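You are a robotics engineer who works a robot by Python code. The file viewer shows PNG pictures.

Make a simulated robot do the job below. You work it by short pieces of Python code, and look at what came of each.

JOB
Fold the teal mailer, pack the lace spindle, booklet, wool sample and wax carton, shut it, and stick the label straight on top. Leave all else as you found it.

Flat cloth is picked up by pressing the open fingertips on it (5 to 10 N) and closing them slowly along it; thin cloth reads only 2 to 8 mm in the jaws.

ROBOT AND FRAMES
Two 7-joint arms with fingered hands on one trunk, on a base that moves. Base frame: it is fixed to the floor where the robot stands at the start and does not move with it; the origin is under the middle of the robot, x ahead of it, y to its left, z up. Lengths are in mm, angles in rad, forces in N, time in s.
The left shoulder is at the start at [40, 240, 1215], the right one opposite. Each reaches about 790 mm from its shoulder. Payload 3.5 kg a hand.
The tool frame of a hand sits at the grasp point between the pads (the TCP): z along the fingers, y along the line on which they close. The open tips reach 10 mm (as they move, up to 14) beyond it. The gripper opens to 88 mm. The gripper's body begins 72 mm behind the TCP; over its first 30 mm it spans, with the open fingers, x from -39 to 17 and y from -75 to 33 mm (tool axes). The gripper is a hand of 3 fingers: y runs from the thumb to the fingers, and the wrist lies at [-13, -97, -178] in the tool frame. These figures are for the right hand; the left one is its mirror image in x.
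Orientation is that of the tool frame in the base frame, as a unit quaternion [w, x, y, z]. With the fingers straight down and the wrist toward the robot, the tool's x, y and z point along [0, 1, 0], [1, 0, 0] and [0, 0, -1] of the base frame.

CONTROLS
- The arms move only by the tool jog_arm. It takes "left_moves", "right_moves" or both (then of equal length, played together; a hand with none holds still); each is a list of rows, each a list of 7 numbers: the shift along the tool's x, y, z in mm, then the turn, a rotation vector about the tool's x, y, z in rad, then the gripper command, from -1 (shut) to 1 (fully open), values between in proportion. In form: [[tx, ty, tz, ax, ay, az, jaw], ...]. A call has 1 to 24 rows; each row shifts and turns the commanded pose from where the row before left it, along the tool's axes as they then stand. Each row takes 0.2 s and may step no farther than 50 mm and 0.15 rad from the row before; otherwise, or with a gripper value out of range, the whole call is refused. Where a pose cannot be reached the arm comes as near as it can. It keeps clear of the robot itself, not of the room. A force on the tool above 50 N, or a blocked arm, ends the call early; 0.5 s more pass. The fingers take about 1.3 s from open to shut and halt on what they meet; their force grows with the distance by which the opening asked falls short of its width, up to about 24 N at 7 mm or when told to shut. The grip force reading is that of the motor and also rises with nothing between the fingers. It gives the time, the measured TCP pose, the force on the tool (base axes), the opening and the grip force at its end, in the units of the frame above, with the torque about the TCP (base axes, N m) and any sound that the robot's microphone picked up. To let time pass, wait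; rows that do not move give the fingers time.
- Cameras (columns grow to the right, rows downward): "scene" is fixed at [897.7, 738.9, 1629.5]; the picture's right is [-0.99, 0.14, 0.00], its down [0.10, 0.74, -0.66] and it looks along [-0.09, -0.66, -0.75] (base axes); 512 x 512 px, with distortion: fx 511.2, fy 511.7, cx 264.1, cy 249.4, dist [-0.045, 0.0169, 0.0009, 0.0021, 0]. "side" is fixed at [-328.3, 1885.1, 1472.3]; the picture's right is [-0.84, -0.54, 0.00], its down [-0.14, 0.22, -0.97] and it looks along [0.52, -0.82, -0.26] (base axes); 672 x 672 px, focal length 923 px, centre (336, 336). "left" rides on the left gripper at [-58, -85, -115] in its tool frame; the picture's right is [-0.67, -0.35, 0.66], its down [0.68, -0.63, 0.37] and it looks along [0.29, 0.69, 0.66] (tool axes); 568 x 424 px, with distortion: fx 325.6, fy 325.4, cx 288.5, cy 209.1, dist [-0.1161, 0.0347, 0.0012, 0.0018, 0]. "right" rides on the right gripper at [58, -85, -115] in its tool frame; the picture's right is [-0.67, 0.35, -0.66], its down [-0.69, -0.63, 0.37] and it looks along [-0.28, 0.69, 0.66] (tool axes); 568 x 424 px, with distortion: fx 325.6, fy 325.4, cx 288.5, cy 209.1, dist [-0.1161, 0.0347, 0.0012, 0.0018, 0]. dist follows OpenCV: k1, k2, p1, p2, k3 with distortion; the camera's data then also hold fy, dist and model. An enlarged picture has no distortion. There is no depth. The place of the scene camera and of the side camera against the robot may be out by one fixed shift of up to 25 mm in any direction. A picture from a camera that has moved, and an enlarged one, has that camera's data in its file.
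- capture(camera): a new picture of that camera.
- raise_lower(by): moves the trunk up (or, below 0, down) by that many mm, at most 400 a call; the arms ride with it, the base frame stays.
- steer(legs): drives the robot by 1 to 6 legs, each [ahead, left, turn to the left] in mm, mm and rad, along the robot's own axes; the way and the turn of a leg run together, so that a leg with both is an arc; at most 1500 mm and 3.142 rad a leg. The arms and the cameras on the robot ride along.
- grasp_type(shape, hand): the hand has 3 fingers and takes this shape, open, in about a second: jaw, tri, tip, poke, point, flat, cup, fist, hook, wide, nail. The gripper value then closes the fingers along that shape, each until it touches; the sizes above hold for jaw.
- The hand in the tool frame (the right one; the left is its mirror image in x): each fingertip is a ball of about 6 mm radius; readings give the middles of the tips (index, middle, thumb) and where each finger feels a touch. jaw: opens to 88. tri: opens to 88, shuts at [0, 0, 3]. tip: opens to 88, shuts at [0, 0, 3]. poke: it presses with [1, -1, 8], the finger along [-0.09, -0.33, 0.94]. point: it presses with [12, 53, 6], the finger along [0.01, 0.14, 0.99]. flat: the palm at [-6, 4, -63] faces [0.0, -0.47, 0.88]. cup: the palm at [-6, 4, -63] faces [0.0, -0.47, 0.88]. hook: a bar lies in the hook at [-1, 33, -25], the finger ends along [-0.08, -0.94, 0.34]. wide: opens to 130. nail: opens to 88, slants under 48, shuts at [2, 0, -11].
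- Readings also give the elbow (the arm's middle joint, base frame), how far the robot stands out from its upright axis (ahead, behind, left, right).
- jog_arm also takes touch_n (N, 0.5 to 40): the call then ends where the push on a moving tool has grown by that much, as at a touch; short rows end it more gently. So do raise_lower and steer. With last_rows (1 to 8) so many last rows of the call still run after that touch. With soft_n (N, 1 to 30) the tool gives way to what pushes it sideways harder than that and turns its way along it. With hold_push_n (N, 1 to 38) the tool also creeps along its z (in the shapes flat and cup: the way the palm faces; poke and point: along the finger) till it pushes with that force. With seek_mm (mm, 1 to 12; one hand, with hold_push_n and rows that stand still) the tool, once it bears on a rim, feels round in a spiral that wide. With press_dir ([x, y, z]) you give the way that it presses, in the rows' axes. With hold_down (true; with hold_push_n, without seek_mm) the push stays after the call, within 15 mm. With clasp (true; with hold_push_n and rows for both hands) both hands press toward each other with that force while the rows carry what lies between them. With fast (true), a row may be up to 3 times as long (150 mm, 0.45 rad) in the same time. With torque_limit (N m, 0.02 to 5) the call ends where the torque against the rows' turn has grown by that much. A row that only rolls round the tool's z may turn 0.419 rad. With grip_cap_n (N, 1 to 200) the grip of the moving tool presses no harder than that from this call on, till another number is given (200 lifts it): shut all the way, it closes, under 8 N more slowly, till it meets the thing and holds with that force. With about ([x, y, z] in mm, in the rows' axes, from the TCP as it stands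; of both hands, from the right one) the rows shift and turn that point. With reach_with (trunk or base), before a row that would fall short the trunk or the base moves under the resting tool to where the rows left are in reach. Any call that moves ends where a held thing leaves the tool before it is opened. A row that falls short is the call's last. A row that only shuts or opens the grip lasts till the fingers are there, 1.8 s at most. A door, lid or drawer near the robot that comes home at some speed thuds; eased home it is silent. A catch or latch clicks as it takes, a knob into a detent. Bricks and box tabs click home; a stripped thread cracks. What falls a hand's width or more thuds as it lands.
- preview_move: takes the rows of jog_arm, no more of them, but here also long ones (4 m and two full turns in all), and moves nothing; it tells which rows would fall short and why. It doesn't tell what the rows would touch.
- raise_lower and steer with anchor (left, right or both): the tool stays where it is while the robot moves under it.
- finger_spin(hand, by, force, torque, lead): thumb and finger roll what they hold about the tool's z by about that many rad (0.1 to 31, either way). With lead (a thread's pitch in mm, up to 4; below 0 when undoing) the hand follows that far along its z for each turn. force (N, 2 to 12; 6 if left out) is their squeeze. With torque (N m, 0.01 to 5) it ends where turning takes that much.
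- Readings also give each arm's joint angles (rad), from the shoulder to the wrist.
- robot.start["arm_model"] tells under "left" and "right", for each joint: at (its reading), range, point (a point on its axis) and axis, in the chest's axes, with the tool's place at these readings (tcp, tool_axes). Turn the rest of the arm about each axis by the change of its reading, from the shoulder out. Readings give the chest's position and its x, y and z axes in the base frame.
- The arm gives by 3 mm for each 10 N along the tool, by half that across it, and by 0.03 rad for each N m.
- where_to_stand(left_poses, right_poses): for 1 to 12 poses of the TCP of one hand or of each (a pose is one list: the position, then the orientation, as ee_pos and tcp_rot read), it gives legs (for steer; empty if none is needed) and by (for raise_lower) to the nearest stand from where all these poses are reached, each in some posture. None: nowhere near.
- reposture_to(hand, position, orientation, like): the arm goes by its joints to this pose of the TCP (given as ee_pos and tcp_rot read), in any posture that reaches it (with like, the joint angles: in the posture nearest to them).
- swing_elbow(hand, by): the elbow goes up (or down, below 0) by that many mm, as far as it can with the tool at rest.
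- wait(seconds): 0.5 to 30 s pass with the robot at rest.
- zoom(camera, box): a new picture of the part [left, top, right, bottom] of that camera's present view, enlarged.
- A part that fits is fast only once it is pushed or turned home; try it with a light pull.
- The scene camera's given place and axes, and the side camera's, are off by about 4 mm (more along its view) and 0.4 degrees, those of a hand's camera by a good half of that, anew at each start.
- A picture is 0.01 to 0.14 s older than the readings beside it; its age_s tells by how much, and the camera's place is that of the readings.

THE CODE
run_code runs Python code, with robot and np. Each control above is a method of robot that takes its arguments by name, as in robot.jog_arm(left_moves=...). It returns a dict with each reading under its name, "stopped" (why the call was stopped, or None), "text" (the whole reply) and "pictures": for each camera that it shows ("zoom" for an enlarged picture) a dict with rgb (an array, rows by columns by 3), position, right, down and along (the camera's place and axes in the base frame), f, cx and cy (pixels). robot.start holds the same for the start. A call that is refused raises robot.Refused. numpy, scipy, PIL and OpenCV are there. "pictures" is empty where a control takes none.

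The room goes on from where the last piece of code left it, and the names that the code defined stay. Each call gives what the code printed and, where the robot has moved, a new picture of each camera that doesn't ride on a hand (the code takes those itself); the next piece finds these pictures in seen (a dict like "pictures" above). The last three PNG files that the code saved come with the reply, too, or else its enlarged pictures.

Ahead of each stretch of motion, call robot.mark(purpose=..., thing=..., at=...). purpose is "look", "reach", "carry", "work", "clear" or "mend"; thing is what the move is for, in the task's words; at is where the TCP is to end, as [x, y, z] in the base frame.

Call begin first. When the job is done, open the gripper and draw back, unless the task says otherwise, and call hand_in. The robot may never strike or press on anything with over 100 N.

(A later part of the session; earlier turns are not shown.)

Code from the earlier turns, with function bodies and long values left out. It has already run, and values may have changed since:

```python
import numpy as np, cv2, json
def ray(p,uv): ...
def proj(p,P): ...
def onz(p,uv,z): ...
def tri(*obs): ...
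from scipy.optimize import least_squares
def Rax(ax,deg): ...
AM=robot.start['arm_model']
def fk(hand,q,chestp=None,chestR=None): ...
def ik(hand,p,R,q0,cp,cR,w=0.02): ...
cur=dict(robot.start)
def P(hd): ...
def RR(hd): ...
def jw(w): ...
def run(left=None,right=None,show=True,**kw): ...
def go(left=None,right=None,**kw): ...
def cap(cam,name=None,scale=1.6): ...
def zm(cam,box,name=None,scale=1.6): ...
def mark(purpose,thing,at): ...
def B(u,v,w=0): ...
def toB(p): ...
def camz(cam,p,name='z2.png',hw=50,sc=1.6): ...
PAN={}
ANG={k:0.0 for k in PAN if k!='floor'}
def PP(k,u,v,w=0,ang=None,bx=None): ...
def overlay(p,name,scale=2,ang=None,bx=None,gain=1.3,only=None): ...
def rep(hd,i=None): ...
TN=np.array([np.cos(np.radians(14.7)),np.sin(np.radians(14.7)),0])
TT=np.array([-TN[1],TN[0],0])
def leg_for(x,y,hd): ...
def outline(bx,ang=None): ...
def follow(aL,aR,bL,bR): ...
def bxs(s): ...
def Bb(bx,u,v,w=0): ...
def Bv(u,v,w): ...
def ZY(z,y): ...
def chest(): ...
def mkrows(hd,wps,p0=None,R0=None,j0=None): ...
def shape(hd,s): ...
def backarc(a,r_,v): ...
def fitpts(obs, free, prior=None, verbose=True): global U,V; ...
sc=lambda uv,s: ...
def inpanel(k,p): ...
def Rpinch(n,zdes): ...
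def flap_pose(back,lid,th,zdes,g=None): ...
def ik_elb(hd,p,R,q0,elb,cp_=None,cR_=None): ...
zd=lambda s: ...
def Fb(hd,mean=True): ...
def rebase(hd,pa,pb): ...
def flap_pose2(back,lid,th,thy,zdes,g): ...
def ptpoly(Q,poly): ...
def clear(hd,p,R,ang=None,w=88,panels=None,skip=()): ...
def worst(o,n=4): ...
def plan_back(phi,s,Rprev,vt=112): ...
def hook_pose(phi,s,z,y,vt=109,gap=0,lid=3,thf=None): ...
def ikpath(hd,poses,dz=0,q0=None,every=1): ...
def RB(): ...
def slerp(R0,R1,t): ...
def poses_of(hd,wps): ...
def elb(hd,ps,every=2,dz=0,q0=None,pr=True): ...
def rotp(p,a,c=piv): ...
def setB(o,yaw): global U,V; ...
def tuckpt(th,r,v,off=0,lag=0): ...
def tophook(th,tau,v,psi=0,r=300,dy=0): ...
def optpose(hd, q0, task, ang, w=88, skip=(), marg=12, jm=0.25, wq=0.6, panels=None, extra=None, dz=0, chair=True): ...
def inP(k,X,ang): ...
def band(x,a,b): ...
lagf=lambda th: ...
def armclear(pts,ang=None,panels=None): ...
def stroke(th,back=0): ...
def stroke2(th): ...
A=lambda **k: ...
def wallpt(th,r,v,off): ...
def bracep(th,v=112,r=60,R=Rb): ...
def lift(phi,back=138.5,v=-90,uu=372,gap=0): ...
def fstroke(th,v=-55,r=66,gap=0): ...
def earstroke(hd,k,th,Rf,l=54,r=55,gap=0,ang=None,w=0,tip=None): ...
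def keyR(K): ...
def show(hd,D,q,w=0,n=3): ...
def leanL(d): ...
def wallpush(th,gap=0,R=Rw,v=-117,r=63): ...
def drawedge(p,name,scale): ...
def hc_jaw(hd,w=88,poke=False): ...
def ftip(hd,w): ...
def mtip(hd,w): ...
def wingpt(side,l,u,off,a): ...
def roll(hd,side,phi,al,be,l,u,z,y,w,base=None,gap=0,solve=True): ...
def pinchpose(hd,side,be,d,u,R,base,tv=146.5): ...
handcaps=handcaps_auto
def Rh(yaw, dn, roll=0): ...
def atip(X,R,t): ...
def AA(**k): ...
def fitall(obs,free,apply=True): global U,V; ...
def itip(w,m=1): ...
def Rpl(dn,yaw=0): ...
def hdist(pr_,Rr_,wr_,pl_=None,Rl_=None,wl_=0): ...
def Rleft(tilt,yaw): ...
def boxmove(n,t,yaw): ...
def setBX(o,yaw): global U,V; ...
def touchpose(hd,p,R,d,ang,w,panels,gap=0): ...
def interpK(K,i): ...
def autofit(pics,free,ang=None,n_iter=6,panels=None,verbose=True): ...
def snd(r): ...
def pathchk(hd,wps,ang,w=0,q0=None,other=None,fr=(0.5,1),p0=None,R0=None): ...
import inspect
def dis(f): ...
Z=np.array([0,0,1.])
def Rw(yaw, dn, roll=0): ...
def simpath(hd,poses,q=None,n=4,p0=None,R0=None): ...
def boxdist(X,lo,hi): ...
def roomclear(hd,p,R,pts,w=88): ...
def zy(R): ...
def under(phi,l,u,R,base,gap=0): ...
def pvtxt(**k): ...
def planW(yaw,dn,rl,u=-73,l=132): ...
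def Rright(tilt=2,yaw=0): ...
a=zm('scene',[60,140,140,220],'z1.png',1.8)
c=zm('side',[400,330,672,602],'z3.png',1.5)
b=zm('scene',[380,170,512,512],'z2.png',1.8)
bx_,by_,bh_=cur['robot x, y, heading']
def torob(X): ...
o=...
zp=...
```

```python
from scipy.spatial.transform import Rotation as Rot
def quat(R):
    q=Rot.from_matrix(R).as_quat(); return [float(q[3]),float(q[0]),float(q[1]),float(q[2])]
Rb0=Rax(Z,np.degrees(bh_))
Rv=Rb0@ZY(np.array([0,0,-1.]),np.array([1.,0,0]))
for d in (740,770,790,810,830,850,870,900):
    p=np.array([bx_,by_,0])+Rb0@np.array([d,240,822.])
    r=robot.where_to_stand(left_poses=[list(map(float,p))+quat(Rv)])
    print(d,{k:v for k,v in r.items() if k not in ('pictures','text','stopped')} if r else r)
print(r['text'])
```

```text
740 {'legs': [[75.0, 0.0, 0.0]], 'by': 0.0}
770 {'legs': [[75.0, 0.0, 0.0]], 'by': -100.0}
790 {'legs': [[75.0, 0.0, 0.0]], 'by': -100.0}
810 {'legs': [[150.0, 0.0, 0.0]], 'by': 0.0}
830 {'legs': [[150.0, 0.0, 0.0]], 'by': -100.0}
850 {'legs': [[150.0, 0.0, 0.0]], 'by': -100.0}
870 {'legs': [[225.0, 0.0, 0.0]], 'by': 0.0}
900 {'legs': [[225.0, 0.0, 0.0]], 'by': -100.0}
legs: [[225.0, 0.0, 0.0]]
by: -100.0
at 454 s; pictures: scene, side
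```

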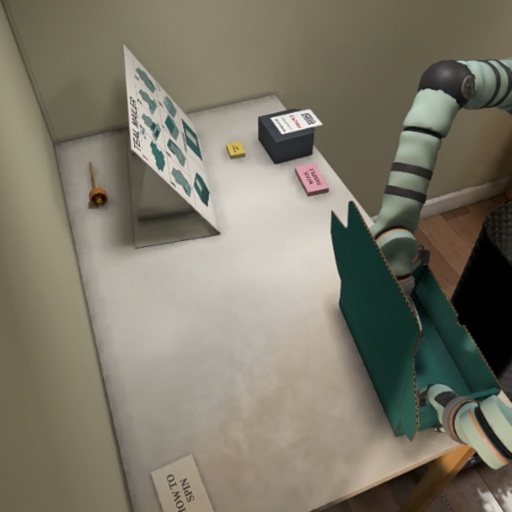

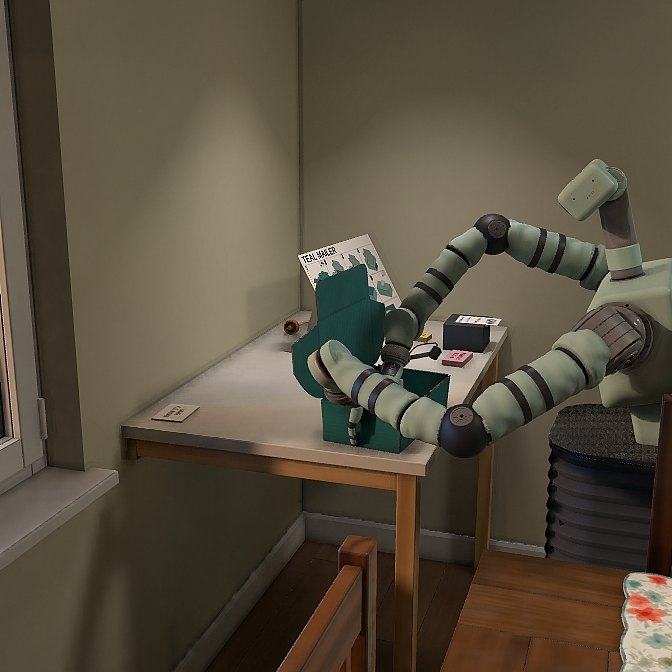

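```python
a=zm('scene',[60,140,140,220]); b=zm('scene',[110,130,240,260]); c=zm('side',[270,290,340,360])
def N3(X): X=np.array(X,float); return np.array([X@TN,X@TT,X[2]]).round(1)
print('cap centre',[ (N3(o[0]),o[1]) for o in [tri((a,sc((454,700),1.8)),(c,sc((260,508),1.4)))]])
print('front face centre',[ (N3(o[0]),o[1]) for o in [tri((a,sc((447,681),1.8)),(c,sc((272,503),1.4)))]])
print('hook tip',[ (N3(o[0]),o[1]) for o in [tri((a,sc((461,755),1.8)),(c,sc((228,520),1.4)))]])
print('tip',N3(onz(a,sc((347,252),1.8),803)))
print('whorl width', [N3(onz(a,sc(s,1.8),822.5)) for s in [(336,640),(553,665)]])
print('plate BL',N3(onz(b,sc((783,738),1.8),803)),'back-left',N3(onz(b,sc((184,832),1.8),803.5)),N3(onz(c,sc((201,817),1.4),803.5)),'back-right',N3(onz(b,sc((122,55),1.8),803.5)))
print('rib back',N3(onz(b,sc((201,643),1.8),803.5)),'rib fr',N3(onz(b,sc((610,583),1.8),803.5)))
o=onz(b,sc((201,643),1.8),803.5)
for z in (900,950,1000,1040): print(z,N3(onz(b,sc((258,252),1.8),z)))
# wall
print('wall line',[N3(onz(c,sc(s,1.4),800.5)) for s in [(0,542),(415,277)]],[N3(onz(a,sc(s,1.8),800.5)) for s in [(110,900),(5,390)]])
print(N3([1046,-72,1063]),N3([1078,-481,1065]),N3([930,-494,803]))
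```

```text
cap centre [(array([1079.7, -493.8,  823.2]), [0.2, 0.2])]
front face centre [(array([1080. , -501.3,  822.4]), [0.4, 0.4])]
hook tip [(array([1080.7, -475.6,  824.6]), [1.0, 1.0])]
tip [1076.6 -679.5  803. ]
whorl width [array([1099.7, -522.5,  822.5]), array([1058.7, -497.5,  822.5])]
plate BL [ 843.4 -301.6  803. ] back-left [1031.6 -333.5  803.5] [1030.6 -331.8  803.5] back-right [ 963.7 -746.   803.5]
rib back [1007.8 -414.4  803.5] rib fr [ 874.2 -390.9  803.5]
900 [ 955.4 -483.3  900. ]
950 [ 961.9 -419.1  950. ]
1000 [ 968.5 -354.9 1000. ]
1040 [ 973.7 -303.6 1040. ]
wall line [array([1154.3, -530.5,  800.5]), array([1153.7, -791. ,  800.5])] [array([1157.5, -485.9,  800.5]), array([1156.6, -661.9,  800.5])]
[ 993.5 -335.1 1063. ] [ 920.7 -738.8 1065. ] [ 774.2 -713.8  803. ]
at 454 s; pictures: 752_zoom.png, 753_zoom.png, 754_zoom.png
```

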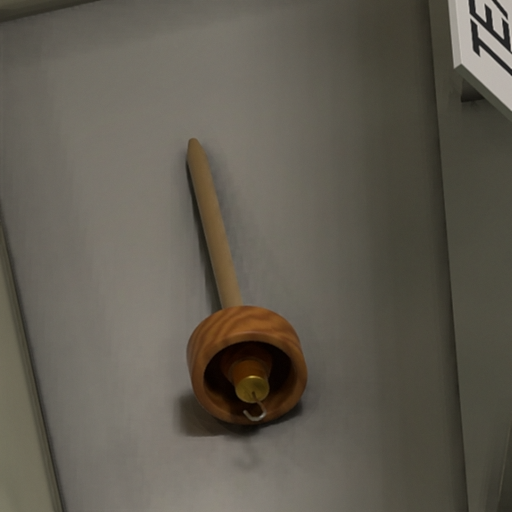

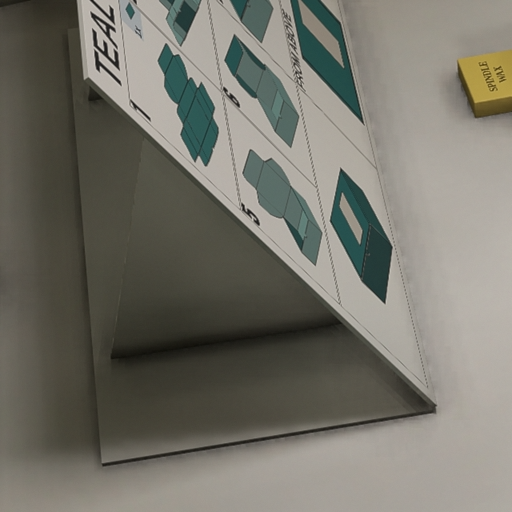

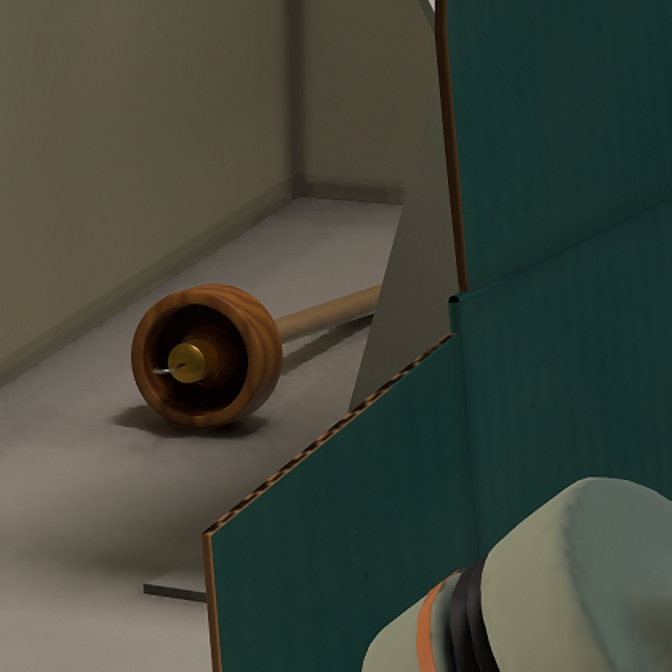

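```python
def F3(n,t,z): return TN*n+TT*t+Z*z
CARD=[np.array([F3(843,-302,803),F3(774,-714,803),F3(921,-739,1065),F3(993.5,-335,1064)]),
      np.array([F3(1008,-414,803),F3(829,-384,803),F3(952,-405,1010)]),
      np.array([F3(843,-302,803.5),F3(774,-714,803.5),F3(964,-746,803.5),F3(1031.5,-333,803.5)])]
def pdist(X,poly):
    # distance of points X to a planar convex polygon
    n=np.cross(poly[1]-poly[0],poly[2]-poly[0]); n/=np.linalg.norm(n)
    h=(X-poly[0])@n; ins=np.ones(len(X),bool); de=np.full(len(X),1e9)
    for i in range(len(poly)):
        a_,b_=poly[i],poly[(i+1)%len(poly)]; e=b_-a_
        ins&=(np.cross(e,X-a_)@n)>=0
        s=np.clip((X-a_)@e/(e@e),0,1); de=np.minimum(de,np.linalg.norm(X-a_-s[:,None]*e,axis=1))
    return np.where(ins,np.abs(h),de)
def lidpolys(ang=None):
    out=[]
    for k in ('lid','tuck','flL','flR','back','front','sL','sR'):
        pl=PAN[k][3]
        if k=='front': pl=[(-81.5,-134.5),(-81.5,134.5),(-164,134.5),(-164,-134.5)]
        out.append((k,np.array([PP(k,u,v,-1.5,ang=ang) for u,v in pl])))
    return out
CHL=None
cp,cR=chest()
cp_rel=Rax(Z,-np.degrees(bh_))@(cp-np.array([bx_,by_,0])); cR_rel=Rax(Z,-np.degrees(bh_))@cR
def chestat(n,t,hrel,cprel=None,cRrel=None):
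    Rh_=Rax(Z,hrel+14.7)
    return F3(n,t,0)+Rh_@(cp_rel if cprel is None else cprel), Rh_@(cR_rel if cRrel is None else cRrel)
def bodycaps(hd,p,R,pts,w):
    segs=[('upper',pts[1],pts[3],50,12),('elbow',pts[3],pts[3],55,1),('fore',pts[3],pts[5],45,14),('wrist',pts[5],pts[6],48,3),('sh',pts[1],pts[1],75,1)]
    segs+=[(n,p+R@a_,p+R@b_,r,3) for n,a_,b_,r in handcaps(hd,w)]
    X=[];rad=[];nm=[]
    for n,a_,b_,r,k in segs:
        for s in np.linspace(0,1,k): X.append(a_+(b_-a_)*s); rad.append(r); nm.append(n)
    return np.array(X),np.array(rad),nm
def obst(X,rad,LP_):
    D={'card':pdist(X,CARD[0])-rad-2,'rib':pdist(X,CARD[1])-rad-2,'plate':pdist(X,CARD[2])-rad,'wall':1153-X@TN-rad,
       'table':np.where((X@TN>480)&(X@TT<320),X[:,2]-800.5-rad,999)}
    for k,pl in LP_: D[k]=pdist(X,pl)-rad-1.5
    return D
def wobst(X,rad,nm,LP_,n=4,skip=()):
    D=obst(X,rad,LP_); out={}
    for k,v in D.items():
        for i,x in enumerate(v):
            key=(nm[i],k)
            if key in skip or (k=='table' and nm[i] in ('i3','m3','t3','i2','m2','t2') and 'tips' in skip): continue
            out[key]=min(out.get(key,1e9),x)
    return worst(out,n)
def extent(h):
    h=np.radians(h); return 130*abs(np.cos(h))+80*abs(np.sin(h))+75
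LP0=lidpolys()
WH=F3(1079.7,-511,821.8)
def solve_sp(hd,h,q0,t0=-150,mg=22,gap=22):
    n_=501-gap-extent(h)
    rng=np.array(AM[hd]['range'])
    def f(x):
        q=x[:7]; cp,cR=chestat(n_,x[7],h)
        p,R,pts=fk(hd,q,cp,cR)
        g=p+R@np.array([0,0,3.])
        res=list((g-WH-Z*1.5)*1.0)
        y=R[:,1]; z=R[:,2]
        res.append(max(0,abs(y@TT)-0.10)*300); res.append(max(0,0.8-y@TN)*300)
        res.append(max(0,abs(y[2])-0.30)*300)
        tau=np.degrees(np.arctan2(-(z@TT),-z[2]))
        res.append(tau*0.08)
        X,rad,nm=bodycaps(hd,p,R,pts,62)
        D=obst(X,rad,LP0)
        fing=np.array([k in ('i3','m3','t3','i2','m2','t2','i1','m1','t1') for k in nm])
        for k,v in D.items():
            m=np.where(fing,3 if k in('table','plate') else 10,mg)
            res+=list(np.maximum(0,m-v)*0.7)
        res+=list(np.maximum(0,0.2-(q-rng[:,0]))*60)+list(np.maximum(0,0.2-(rng[:,1]-q))*60)
        res.append(max(0,0.45-q[3])*60)
        return np.array(res)
    s=least_squares(f,np.r_[q0,t0],x_scale=np.r_[np.ones(7),300],max_nfev=80)
    q=s.x[:7]; cp,cR=chestat(n_,s.x[7],h); p,R,pts=fk(hd,q,cp,cR)
    z=R[:,2]; X,rad,nm=bodycaps(hd,p,R,pts,62)
    print(hd,h,'cost',round(s.cost,1),'base',round(n_),round(s.x[7]),'tau',round(np.degrees(np.arctan2(-(z@TT),-z[2]))),'y',N3(R[:,1]*100)/100,q.round(2),'sh',N3(pts[1]).round(),'elb',N3(pts[3]).round(),'wr',N3(pts[5]).round(),wobst(X,rad,nm,LP0,4,skip=('tips',)))
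    return s.x,n_
import time; t_=time.time()
SOL={}
for h in (-60,-75,-90):
    best=None
    for q0 in ([0.8,1.2,0.0,0.7,1.5,-1.0,0.0],[0.5,1.5,0.0,0.7,-1.0,1.0,0.0],[0.5,1.5,0,0.7,0,0,0]):
        SOL[(h,tuple(q0))]=solve_sp('left',h,np.array(q0))
print(time.time()-t_)
```

```text
left -60 cost 44.6 base 270 -231 tau 69 y [ 0.95 -0.11 -0.28] [ 0.56  1.24 -0.33  1.05  2.13 -0.45  0.91] sh [ 526. -188. 1054.] elb [ 810. -142.  961.] wr [1023. -327.  904.] [('m1/table', 6.4), ('i1/wall', 13.8), ('i2/wall', 14.8), ('m1/wall', 16.0)]
left -60 cost 2372.3 base 270 -690 tau -25 y [ 0.97  0.1  -0.23] [-0.04  2.02 -0.71  1.22  2.03 -0.9   0.88] sh [ 521. -636. 1054.] elb [ 789. -540. 1158.] wr [1031. -583. 1010.] [('fore/card', -36.0), ('m1/wall', 13.3), ('m2/wall', 14.3), ('i1/wall', 15.6)]
left -60 cost 44.6 base 270 -231 tau 69 y [ 0.95 -0.11 -0.28] [ 0.56  1.24 -0.33  1.05  2.13 -0.45  0.91] sh [ 526. -188. 1054.] elb [ 810. -142.  961.] wr [1023. -327.  904.] [('m1/table', 6.4), ('i1/wall', 13.8), ('i2/wall', 14.8), ('m1/wall', 16.0)]
left -75 cost 24.3 base 293 -185 tau 66 y [ 0.95 -0.1  -0.29] [ 0.01  1.2   0.3   1.23  1.77 -0.54  1.23] sh [ 550. -199. 1054.] elb [ 825. -129.  948.] wr [1025. -332.  914.] [('m1/table', 7.3), ('i1/wall', 14.2), ('i2/wall', 15.2), ('m1/wall', 16.5)]
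left -75 cost 34.4 base 293 -149 tau 69 y [ 0.96 -0.1  -0.26] [ 0.25  1.57 -0.52  1.19 -2.66 -0.14 -0.27] sh [ 551. -169. 1053.] elb [ 851. -137. 1034.] wr [1022. -328.  904.] [('m1/table', 7.1), ('i1/wall', 13.8), ('i2/wall', 14.8), ('m1/wall', 15.6)]
left -75 cost 24.3 base 293 -185 tau 66 y [ 0.95 -0.1  -0.29] [ 0.01  1.2   0.3   1.23  1.77 -0.54  1.23] sh [ 550. -199. 1054.] elb [ 825. -129.  948.] wr [1025. -332.  914.] [('m1/table', 7.3), ('i1/wall', 14.2), ('i2/wall', 15.2), ('m1/wall', 16.5)]
left -90 cost 19.1 base 324 -128 tau 63 y [ 0.95 -0.1  -0.29] [-0.36  1.06  0.68  1.34  1.6  -0.6   1.39] sh [ 568. -202. 1057.] elb [ 839. -121.  948.] wr [1027. -337.  922.] [('m1/table', 9.0), ('i1/wall', 14.4), ('i2/wall', 15.4), ('m1/wall', 16.4)]
left -90 cost 733.2 base 324 -535 tau -14 y [ 0.94  0.1  -0.33] [ 0.33  2.21 -1.96  1.39 -0.08  0.6   2.82] sh [ 568. -622. 1053.] elb [ 827. -626. 1209.] wr [1052. -553. 1045.] [('fore/card', -2.6), ('m1/wall', 9.5), ('m2/wall', 10.5), ('i1/wall', 11.0)]
left -90 cost 25.0 base 324 -93 tau 67 y [ 0.96 -0.1  -0.27] [-0.52  1.48  0.2   1.27  0.44  0.07  2.8 ] sh [ 568. -164. 1058.] elb [ 868. -130. 1044.] wr [1024. -331.  910.] [('m1/table', 7.6), ('i1/wall', 14.1), ('i2/wall', 15.1), ('m1/wall', 16.0)]
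40.147937536239624
at 454 s; pictures: none, as the robot has not moved
```

```python
def Rside(hd,psi,dn,roll=0):
    # z points from +u toward the box's middle by psi, dn below level; y level (toward +u at psi=90), rolled up by roll
    s=-1 if hd=='left' else 1
    a=np.radians(psi); d=np.radians(dn)
    z=np.array([np.cos(d)*np.cos(a),s*np.cos(d)*np.sin(a),-np.sin(d)])
    yh=np.array([np.sin(a),-s*np.cos(a),0]); yu=np.array([np.sin(d)*np.cos(a),s*np.sin(d)*np.sin(a),np.cos(d)])
    r=np.radians(roll)
    return RB()@ZY(z,yh*np.cos(r)+yu*np.sin(r))
def flapP(hd,phi,a_,d_,R,w,ang=None,gap=0):
    k='flL' if hd=='left' else 'flR'; s=1 if hd=='left' else -1
    an=dict(ANG if ang is None else ang); an[k]=phi
    X=PP(k,165+a_,s*(127+d_),-50,ang=an); X0=PP(k,165+a_,s*(127+d_),-3,ang=an); dv=(X0-X)/47
    p=X-R@ftip(hd,w)
    for i in range(60):
        c_=min(v for kk,v in clear(hd,p,R,an,w=w,panels=[k]).items() if kk[0][0] in 'im')-gap
        if c_<0.1: break
        p=p+dv*min(0.8*c_,8)
    return p,R,an,w
KFL=[(-18,62,52,100,40,15,88),(15,60,50,94,38,15,88),(50,58,48,84,36,18,80),(85,58,48,70,34,22,60),(120,58,48,56,32,28,38),(148,58,50,46,30,32,26),(168,58,52,40,30,35,20)]
FL=[flapP('left',k[0],k[1],k[2],Rside('left',*k[3:6]),k[6]) for k in KFL]
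pL=P('left')
s0=[(pL+Z*95,RR('left')),(B(45,215,150),slerp(RR('left'),FL[0][1],0.55)),(FL[0][0]+FL[0][1]@np.array([0,8,-42.]),FL[0][1]),(FL[0][0]+FL[0][1]@np.array([0,8,0.]),FL[0][1])]
seq=s0+[(o[0],o[1]) for o in FL]
angs=[ANG]*4+[o[2] for o in FL]; ws=[40,80,88,88]+[o[3] for o in FL]
for (p,R),(q,e1,e2,pts),an,w in zip(seq,simpath('left',seq),angs,ws):
    print(toB(p+R@ftip('left',w)).round(0),round(e1,1),q.round(2),worst(clear('left',p,R,an,w=w),4),worst(armclear(pts,an),1),worst(hdist(P('right'),RR('right'),0,p,R,w),1))
```

```text
[ 13. 107. 100.] 0.0 [ 1.13  0.98 -0.39  1.43  2.45 -2.09 -0.34] [('t3/sL', 21.4), ('t3/tL', 21.4), ('i3/tL', 21.9), ('i3/iL', 21.9)] [('wrist/flL', 48.8)] [('p2/m2', 79.8)]
[ 73. 180. 157.] 0.0 [ 1.23  1.05 -0.37  0.9   2.7  -2.05 -0.08] [('m1/flL', 19.2), ('m2/flL', 20.0), ('m3/flL', 21.0), ('i2/flL', 31.6)] [('wrist/flL', 107.2)] [('p2/i3', 176.0)]
[145. 199. 169.] 0.0 [ 1.23  1.02 -0.38  0.76  2.63 -1.7   0.17] [('i3/flL', 14.6), ('i2/flL', 18.9), ('m3/flL', 21.6), ('i1/flL', 25.9)] [('wrist/flL', 111.3)] [('p2/t3', 221.5)]
[139. 167. 142.] 0.0 [ 1.1   1.01 -0.37  0.96  2.57 -1.53  0.17] [('i1/flL', 5.5), ('i2/flL', 11.1), ('m1/flL', 19.8), ('i3/flL', 20.5)] [('wrist/flL', 83.5)] [('p2/t3', 184.2)]
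[132. 170. 140.] 0.0 [ 1.07  1.03 -0.36  1.    2.57 -1.52  0.17] [('i1/flL', 0.1), ('i2/flL', 3.1), ('i3/flL', 12.5), ('m2/flL', 14.2)] [('wrist/flL', 89.7)] [('p2/i3', 185.7)]
[ 92. 178. 142.] 0.0 [ 0.81  1.16 -0.25  1.34  2.53 -1.28  0.23] [('i3/flL', 0.0), ('i1/flL', 4.1), ('i2/flL', 4.6), ('m3/flL', 7.7)] [('wrist/flL', 96.3)] [('p2/i3', 176.3)]
[ 65. 167. 142.] 0.0 [ 0.57  1.23 -0.14  1.65  2.37 -0.93  0.28] [('i3/flL', 0.0), ('m3/flL', 9.2), ('i2/flL', 9.8), ('i1/flL', 17.8)] [('wrist/flL', 98.7)] [('p2/i3', 158.2)]
[ 47. 143. 144.] 0.0 [ 0.45  1.37 -0.23  1.94  1.91 -0.39  0.56] [('i3/flL', 0.0), ('m3/flL', 8.5), ('i2/flL', 12.1), ('m2/flL', 22.4)] [('wrist/sL', 95.1)] [('p1/t3', 119.0)]
[ 47. 112. 144.] 0.0 [ 0.43  1.01 -0.07  2.11  1.   -0.66  1.31] [('i3/flL', 0.0), ('m3/flL', 6.1), ('i2/flL', 10.8), ('m2/flL', 17.7)] [('wrist/sL', 55.3)] [('p1/t3', 83.2)]
[ 60.  89. 142.] 0.0 [ 0.48  0.74 -0.08  2.15  0.68 -0.86  1.45] [('i3/flL', 0.1), ('m3/flL', 2.9), ('i2/flL', 7.9), ('m2/flL', 10.4)] [('wrist/sL', 34.3)] [('p2/t3', 61.9)]
[ 76.  78. 141.] 0.0 [ 0.53  0.61 -0.11  2.13  0.51 -0.94  1.47] [('i3/flL', 0.1), ('m3/flL', 0.2), ('m2/flL', 3.8), ('i2/flL', 4.7)] [('wrist/tL', 30.9)] [('p2/t3', 58.1)]
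at 454 s; pictures: none, as the robot has not moved
```

```python
KFL=[(-18,64,58,102,38,8,88),(15,62,53,98,38,10,88),(50,58,49,92,38,14,80),(85,58,48,85,38,18,60),(120,58,48,76,38,22,40),(148,58,50,64,38,26,28),(168,58,52,55,38,30,22)]
FL=[flapP('left',k[0],k[1],k[2],Rside('left',*k[3:6]),k[6]) for k in KFL]
s0=[(pL+Z*92,RR('left')),(B(40,225,140),slerp(RR('left'),FL[0][1],0.5)),(FL[0][0]+FL[0][1]@np.array([0,4,-50.]),FL[0][1]),(FL[0][0]+FL[0][1]@np.array([0,9,-14.]),FL[0][1])]
def finechk(hd,seq,angs,ws,n=3,other=True,p0=None,R0=None,w0=None,q=None,panels=None):
    p0=P(hd) if p0 is None else p0; R0=RR(hd) if R0 is None else R0; w0=ws[0] if w0 is None else w0
    q=np.array(cur[hd+'_joint angles']) if q is None else q; cp,cR=chest(); a0=angs[0]
    for (p1,R1),a1,w1 in zip(seq,angs,ws):
        mc={};ma={};mh={};em=0
        for t in np.linspace(0,1,n+1)[1:]:
            p=p0+(p1-p0)*t; R=slerp(R0,R1,t); w=w0+(w1-w0)*t; an={k:a0[k]+(a1[k]-a0[k])*t for k in a1}
            q,e1,e2,pts=ik(hd,p,R,q,cp,cR); em=max(em,e1)
            for src,dst in ((clear(hd,p,R,an,w=w,panels=panels),mc),(armclear(pts,an),ma),(({} if not other else hdist(P('right'),RR('right'),0,p,R,w) if hd=='left' else hdist(p,R,w,P('left'),RR('left'),0)),mh)):
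                for k,v in src.items(): dst[k]=min(dst.get(k,1e9),v)
        print(toB(p1).round(0),'e',round(em,1),q.round(2),worst(mc,3),worst(ma,1),worst(mh,1) if mh else '')
        p0,R0,w0,a0=p1,R1,w1,a1
    return q
seq=s0+[(o[0],o[1]) for o in FL]
angs=[dict(ANG)]*4+[o[2] for o in FL]; ws=[40,80,88,88]+[o[3] for o in FL]
finechk('left',seq,angs,ws,w0=36)
print(pvtxt(left=[(p,R,jw(w),45) for (p,R),w in zip(seq,ws)]))
```

```text
[ 11. 133. 100.] e 0.0 [ 1.13  0.98 -0.39  1.43  2.45 -2.08 -0.34] [('t1/sL', 12.0), ('t1/tL', 12.0), ('t3/sL', 12.5)] [('wrist/flL', 42.9)] [('m1/m1', 66.6)]
[ 40. 225. 140.] e 0.0 [ 1.24  1.05 -0.4   0.87  2.71 -2.11 -0.09] [('m3/tL', 22.4), ('m3/iL', 22.5), ('m3/sL', 22.8)] [('wrist/flL', 55.7)] [('p2/i2', 111.3)]
[ 91. 230. 172.] e 0.0 [ 1.25  1.06 -0.42  0.74  2.67 -1.74  0.29] [('i3/flL', 0.8), ('m3/flL', 3.7), ('i2/flL', 5.4)] [('wrist/flL', 118.5)] [('p2/i3', 195.8)]
[ 89. 201. 150.] e 0.0 [ 1.15  1.05 -0.41  0.92  2.61 -1.59  0.29] [('i3/flL', 8.8), ('i2/flL', 11.5), ('m3/flL', 13.9)] [('wrist/flL', 100.0)] [('p2/t3', 202.4)]
[ 79. 193. 140.] e 0.0 [ 1.08  1.08 -0.39  1.03  2.6  -1.53  0.29] [('i2/flL', 0.1), ('i1/flL', 1.1), ('i3/flL', 5.1)] [('wrist/flL', 98.2)] [('p2/i3', 190.6)]
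[ 43. 194. 140.] e 0.0 [ 0.87  1.18 -0.3   1.3   2.57 -1.35  0.3 ] [('i3/flL', 0.0), ('i1/flL', 1.3), ('i2/flL', 1.6)] [('wrist/flL', 95.2)] [('p2/i3', 179.3)]
[ 20. 177. 137.] e 0.0 [ 0.68  1.24 -0.2   1.54  2.48 -1.12  0.28] [('i3/flL', -0.1), ('i2/flL', 7.8), ('m3/flL', 8.2)] [('wrist/flL', 94.6)] [('p2/i3', 158.7)]
[ 12. 148. 138.] e 0.0 [ 0.58  1.27 -0.18  1.74  2.3  -0.86  0.34] [('i3/flL', -0.4), ('m3/flL', 8.4), ('i2/flL', 11.1)] [('wrist/flL', 98.9)] [('p2/i3', 132.8)]
[ 22. 113. 139.] e 0.0 [ 0.61  1.31 -0.3   1.9   1.93 -0.56  0.57] [('i3/flL', -0.4), ('m3/flL', 5.3), ('i2/flL', 7.1)] [('wrist/sL', 90.5)] [('p1/t3', 98.0)]
[ 41.  87. 139.] e 0.0 [ 0.63  1.15 -0.27  2.01  1.22 -0.64  1.2 ] [('i3/flL', -0.4), ('m3/flL', 2.2), ('i2/flL', 3.1)] [('wrist/sL', 66.6)] [('p2/t3', 71.3)]
[ 58.  74. 138.] e 0.0 [ 0.64  0.98 -0.24  2.04  0.93 -0.82  1.41] [('m2/flL', 0.1), ('i3/flL', 0.3), ('m3/flL', 0.9)] [('wrist/sL', 55.9)] [('p2/t3', 62.0)]
24 rows: every row is in reach
at 454 s; pictures: scene, side
```

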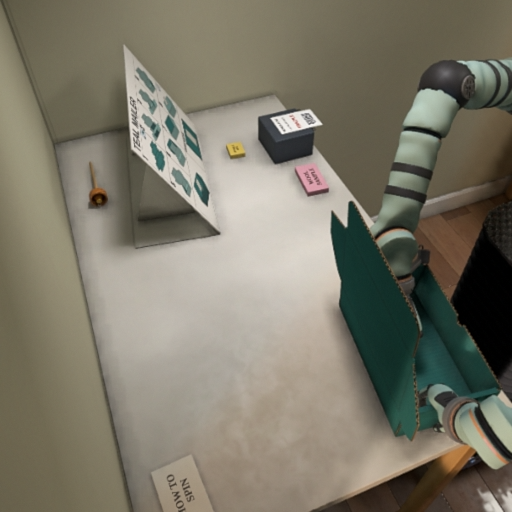

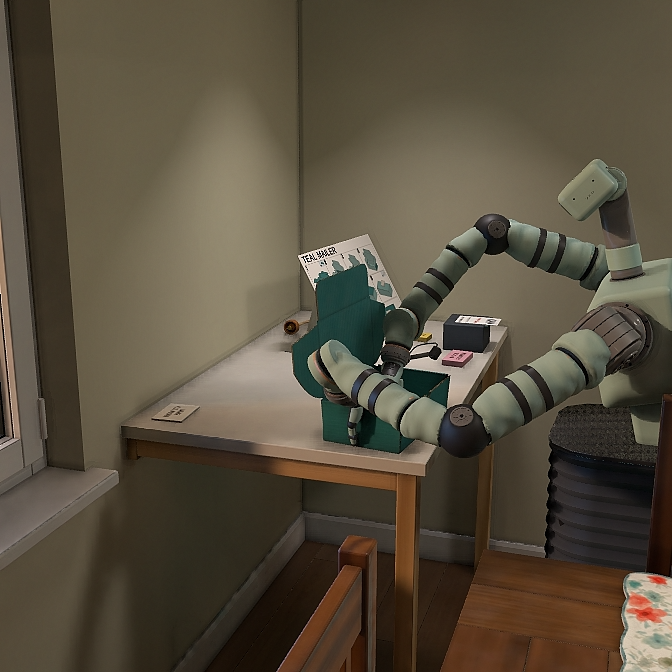

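```python
mark('clear','teal mailer: left side wall',pL+Z*95)
rows=mkrows('left',[(pL+Z*3,RR('left'),-1,-1),(pL+Z*20,RR('left'),jw(36),-2),(pL+Z*98,RR('left'),jw(44),30)],p0=pL-Z*12)
r=run(left=rows,grip_cap_n=200); snd(r)
rep('left')
Sd=cap('side'); overlay(Sd,'ov.png',scale=2)
pr=cap('right'); overlay(pr,'ovr.png',scale=2)
camz('scene',B(0,130,50),'z2.png',hw=70,sc=1.6)
```

```text
t 456.5 stopped: None
 left pos [567.0, 409.5, 907.6] F [-0.6, -0.3, 0.9] T [0.0, 0.0, 0.01] w 44.1 g 0.2
 right pos [576.5, 260.2, 811.3] F [-0.8, -0.2, 20.9] T [0.01, -0.07, 0.04] w 0.2 g 23.9
  right_still pressing with: 20
  left joints allow a turn about the tool's z of: [0.524, -2.618]
  stops so far: 1, the hardest at 52 N
SOUND: []
left tips(tool) [[-4.8, 27.5, 3.9], [9.1, 27.6, 2.7], [0.0, -29.0, 2.4]] in box frame [array([  8.2, 104.5,  99.8]), array([ 22.1, 104.5, 101.2]), array([ 12.5, 161. , 102.2])]
at 457 s; pictures: scene, side, ov.png, ovr.png, z2.png
```

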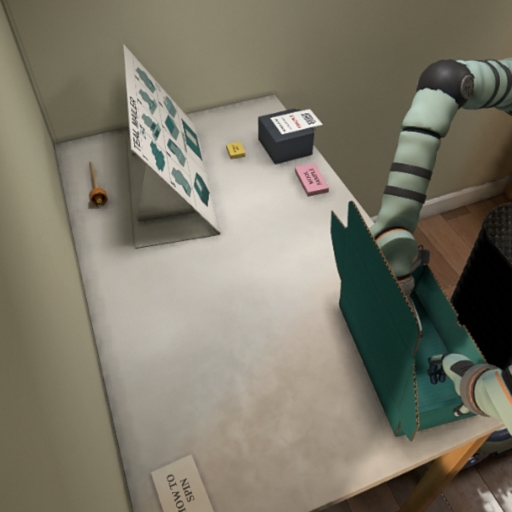

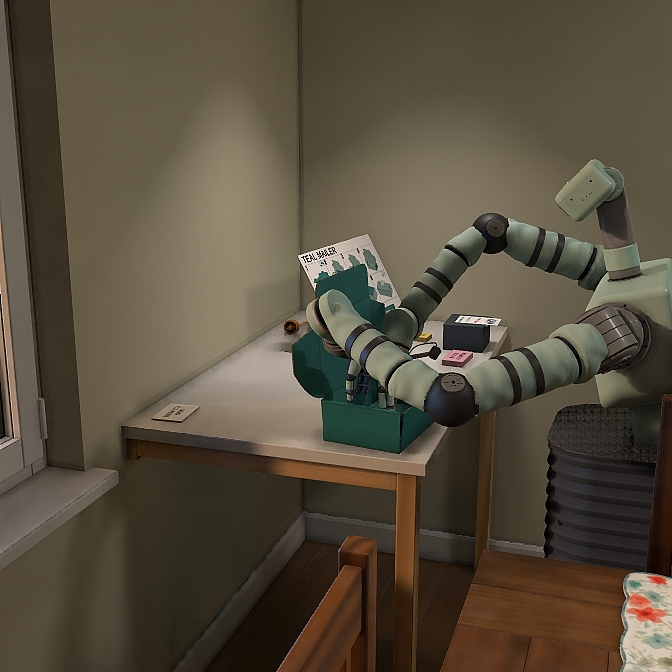

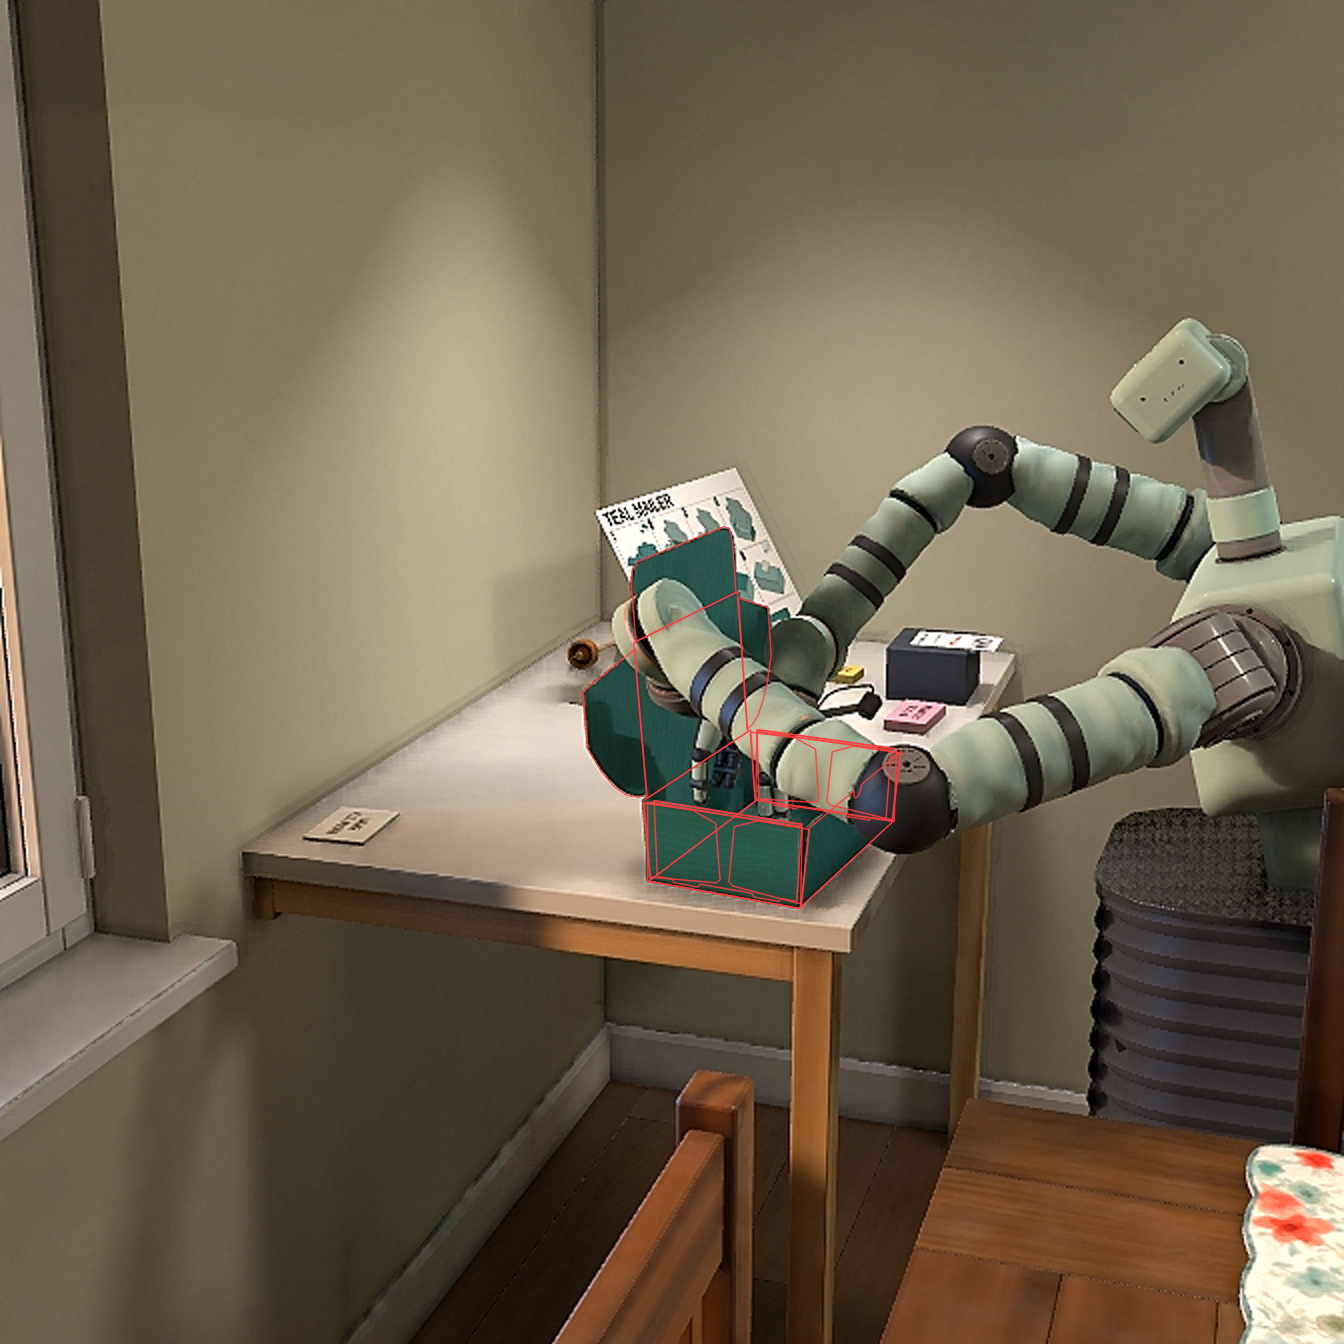

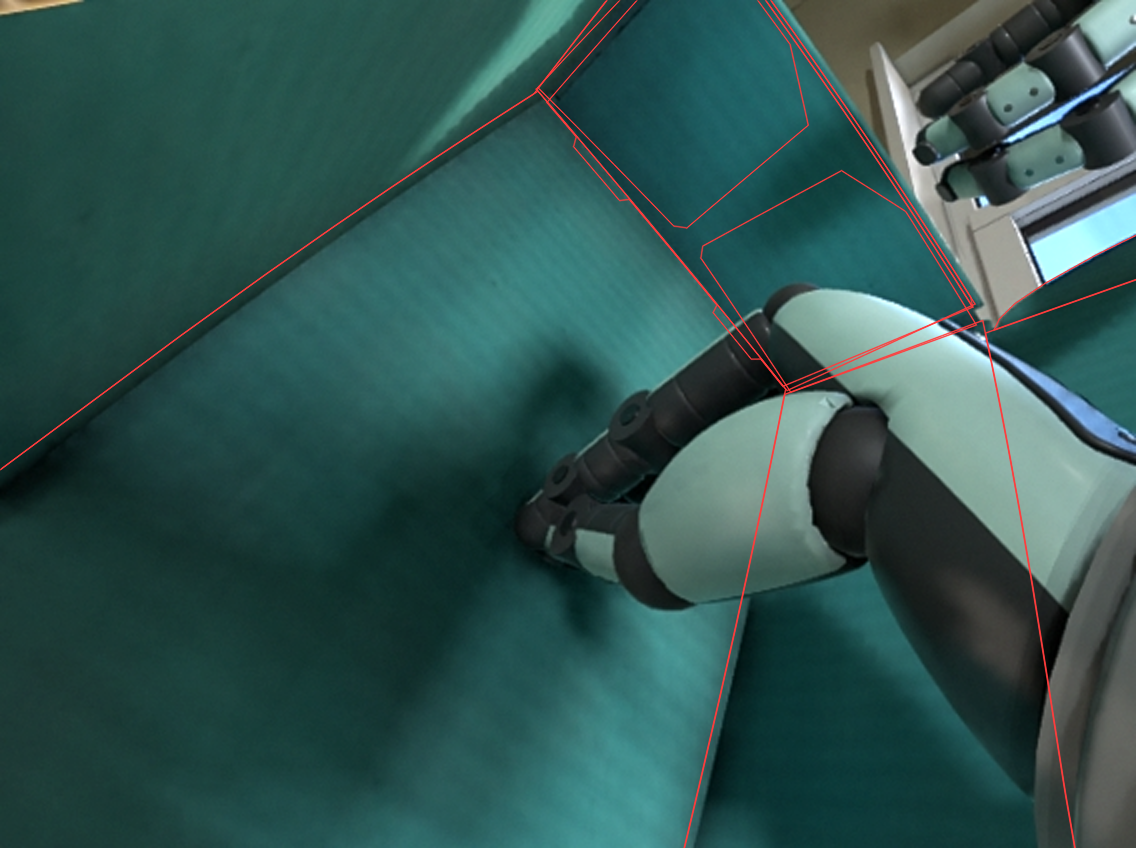

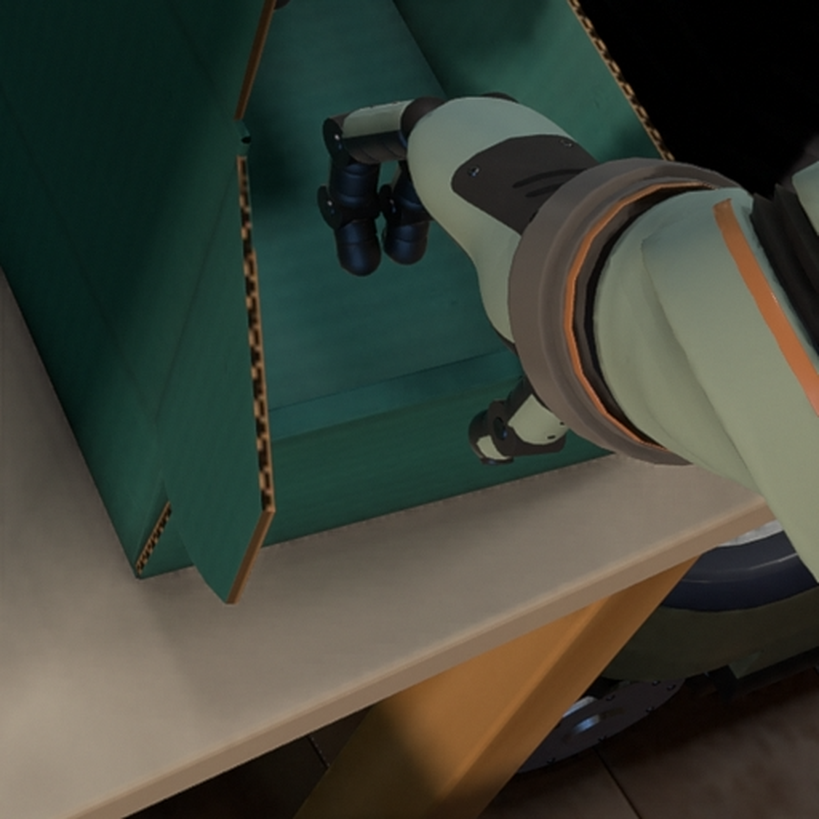

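```python
s0=[(B(35,235,138),slerp(RR('left'),FL[0][1],0.45)),(FL[0][0]+FL[0][1]@np.array([0,7,-52.])+B(0,8,-10)-B(0,0,0),FL[0][1]),(FL[0][0]+FL[0][1]@np.array([0,9,-12.]),FL[0][1])]
finechk('left',s0,[dict(ANG)]*3,[75,88,88],n=5,w0=44)
mark('reach','teal mailer: left lid flap',s0[2][0])
r=go(left=[(s0[0][0],s0[0][1],jw(80),40),(s0[1][0],s0[1][1],1,30),(s0[2][0],s0[2][1],1,22)])
rep('left')
camz('scene',B(100,170,150),'z2.png',hw=60,sc=1.6)
pl=cap('left'); overlay(pl,'ovl.png',scale=2)
```

```text
[ 35. 235. 138.] e 0.0 [ 1.24  1.08 -0.42  0.88  2.75 -2.14 -0.14] [('m3/tL', 20.6), ('m3/iL', 20.6), ('i3/tL', 22.1)] [('wrist/flL', 52.2)] [('p2/i2', 99.2)]
[ 94. 239. 163.] e 0.0 [ 1.27  1.05 -0.45  0.69  2.7  -1.76  0.26] [('i3/flL', 9.5), ('m3/flL', 11.0), ('i2/flL', 12.5)] [('wrist/flL', 122.4)] [('p2/i3', 194.2)]
[ 89. 200. 149.] e 0.0 [ 1.14  1.07 -0.44  0.96  2.63 -1.55  0.28] [('i3/flL', 9.8), ('i2/flL', 11.1), ('i1/flL', 13.1)] [('wrist/flL', 98.7)] [('p2/t3', 200.0)]
t 460.1 stopped: None
 left pos [634.2, 488.6, 952.2] F [0.4, -0.7, 0.0] T [-0.01, -0.01, 0.02] w 83.2 g 0.1
 right pos [576.4, 260.2, 811.3] F [1.1, 0.0, 19.4] T [-0.02, -0.05, -0.02] w 0.2 g 24.5
  right_still pressing with: 20
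  left joints allow a turn about the tool's z of: [0.524, -1.92]
  stops so far: 1, the hardest at 52 N
left tips(tool) [[-4.9, 48.9, 2.2], [9.5, 49.6, 4.2], [-0.4, -49.9, 0.8]] in box frame [array([134.1, 183.3, 156.5]), array([138.2, 189.8, 144.2]), array([ 41.6, 215.7, 143.2])]
at 460 s; pictures: scene, side, z2.png, ovl.png
```

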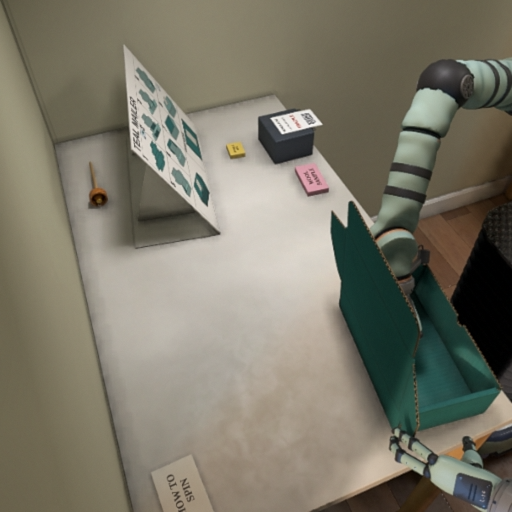

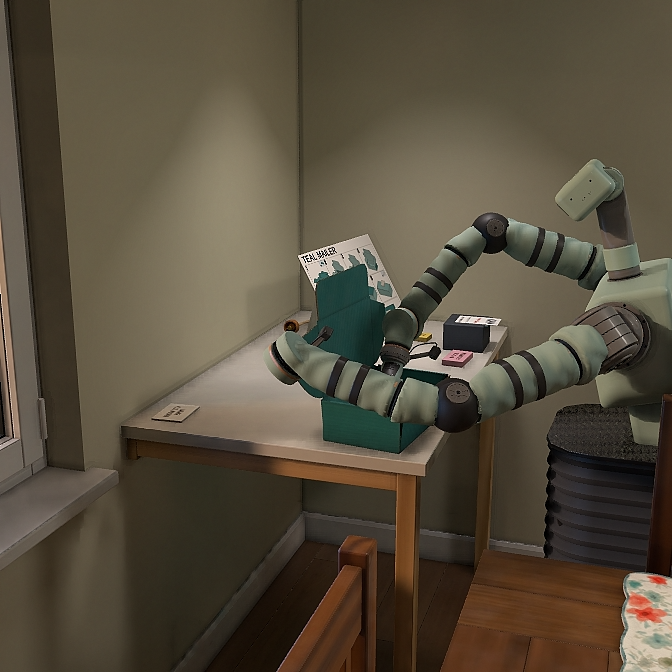

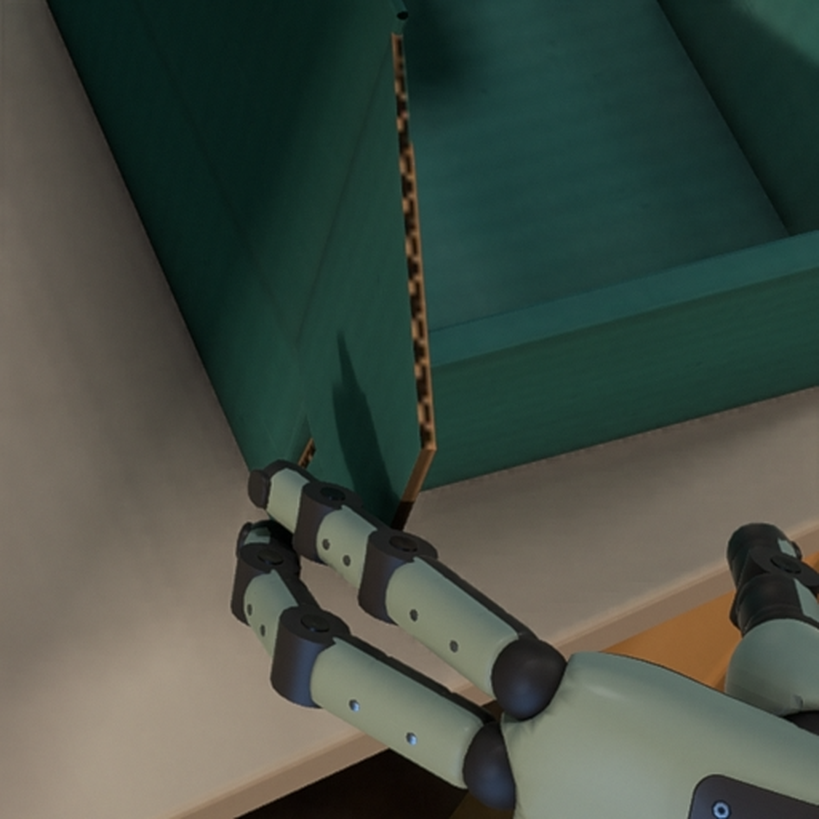

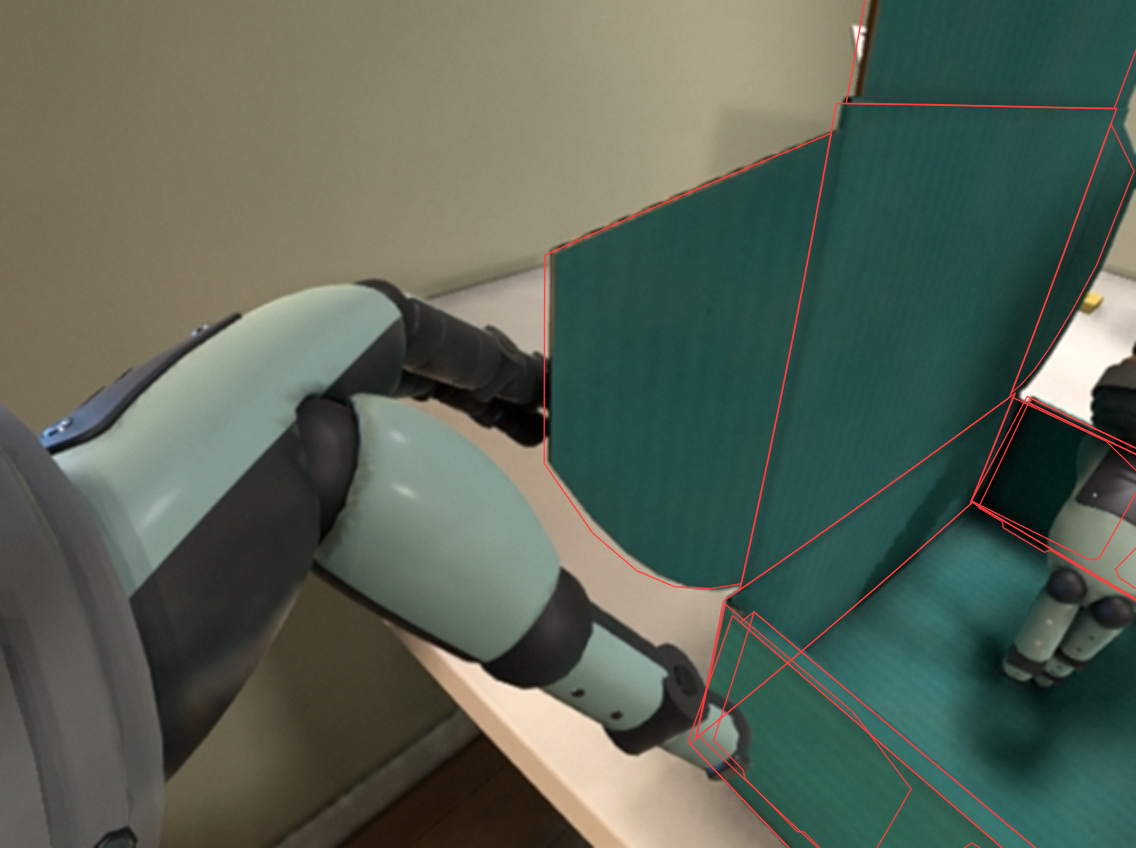

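```python
mark('work','teal mailer: left lid flap',FL[6][0])
r=go(left=[(o[0],o[1],jw(o[3]),13) for o in FL[:5]])
rep('left'); snd(r)
ANG['flL']=120
camz('scene',B(70,120,150),'z2.png',hw=70,sc=1.6)
pl=cap('left'); overlay(pl,'ovl.png',scale=2)
Sd=cap('side'); overlay(Sd,'ov.png',scale=2)
```

```text
t 463.4 stopped: None
 left pos [577.5, 395.3, 943.3] F [-0.6, 0.7, 0.4] T [-0.03, -0.02, 0.04] w 40.2 g 0.0
 right pos [576.4, 260.1, 811.3] F [1.1, 0.3, 19.4] T [0.01, -0.05, -0.03] w 0.2 g 24.1
  left_touch: [[-7.8, 27.0, 10.0], None, None]
  right_still pressing with: 20
  left joints allow a turn about the tool's z of: [1.571, -2.269]
  stops so far: 1, the hardest at 52 N
left tips(tool) [[-4.2, 24.4, 4.4], [8.8, 34.1, 2.8], [-1.5, -22.2, 2.7]] in box frame [array([ 44.5, 110.4, 147.4]), array([ 56.4, 120. , 141.7]), array([  0.3, 113.6, 132.8])]
SOUND: []
at 464 s; pictures: scene, side, z2.png, ovl.png, ov.png
```

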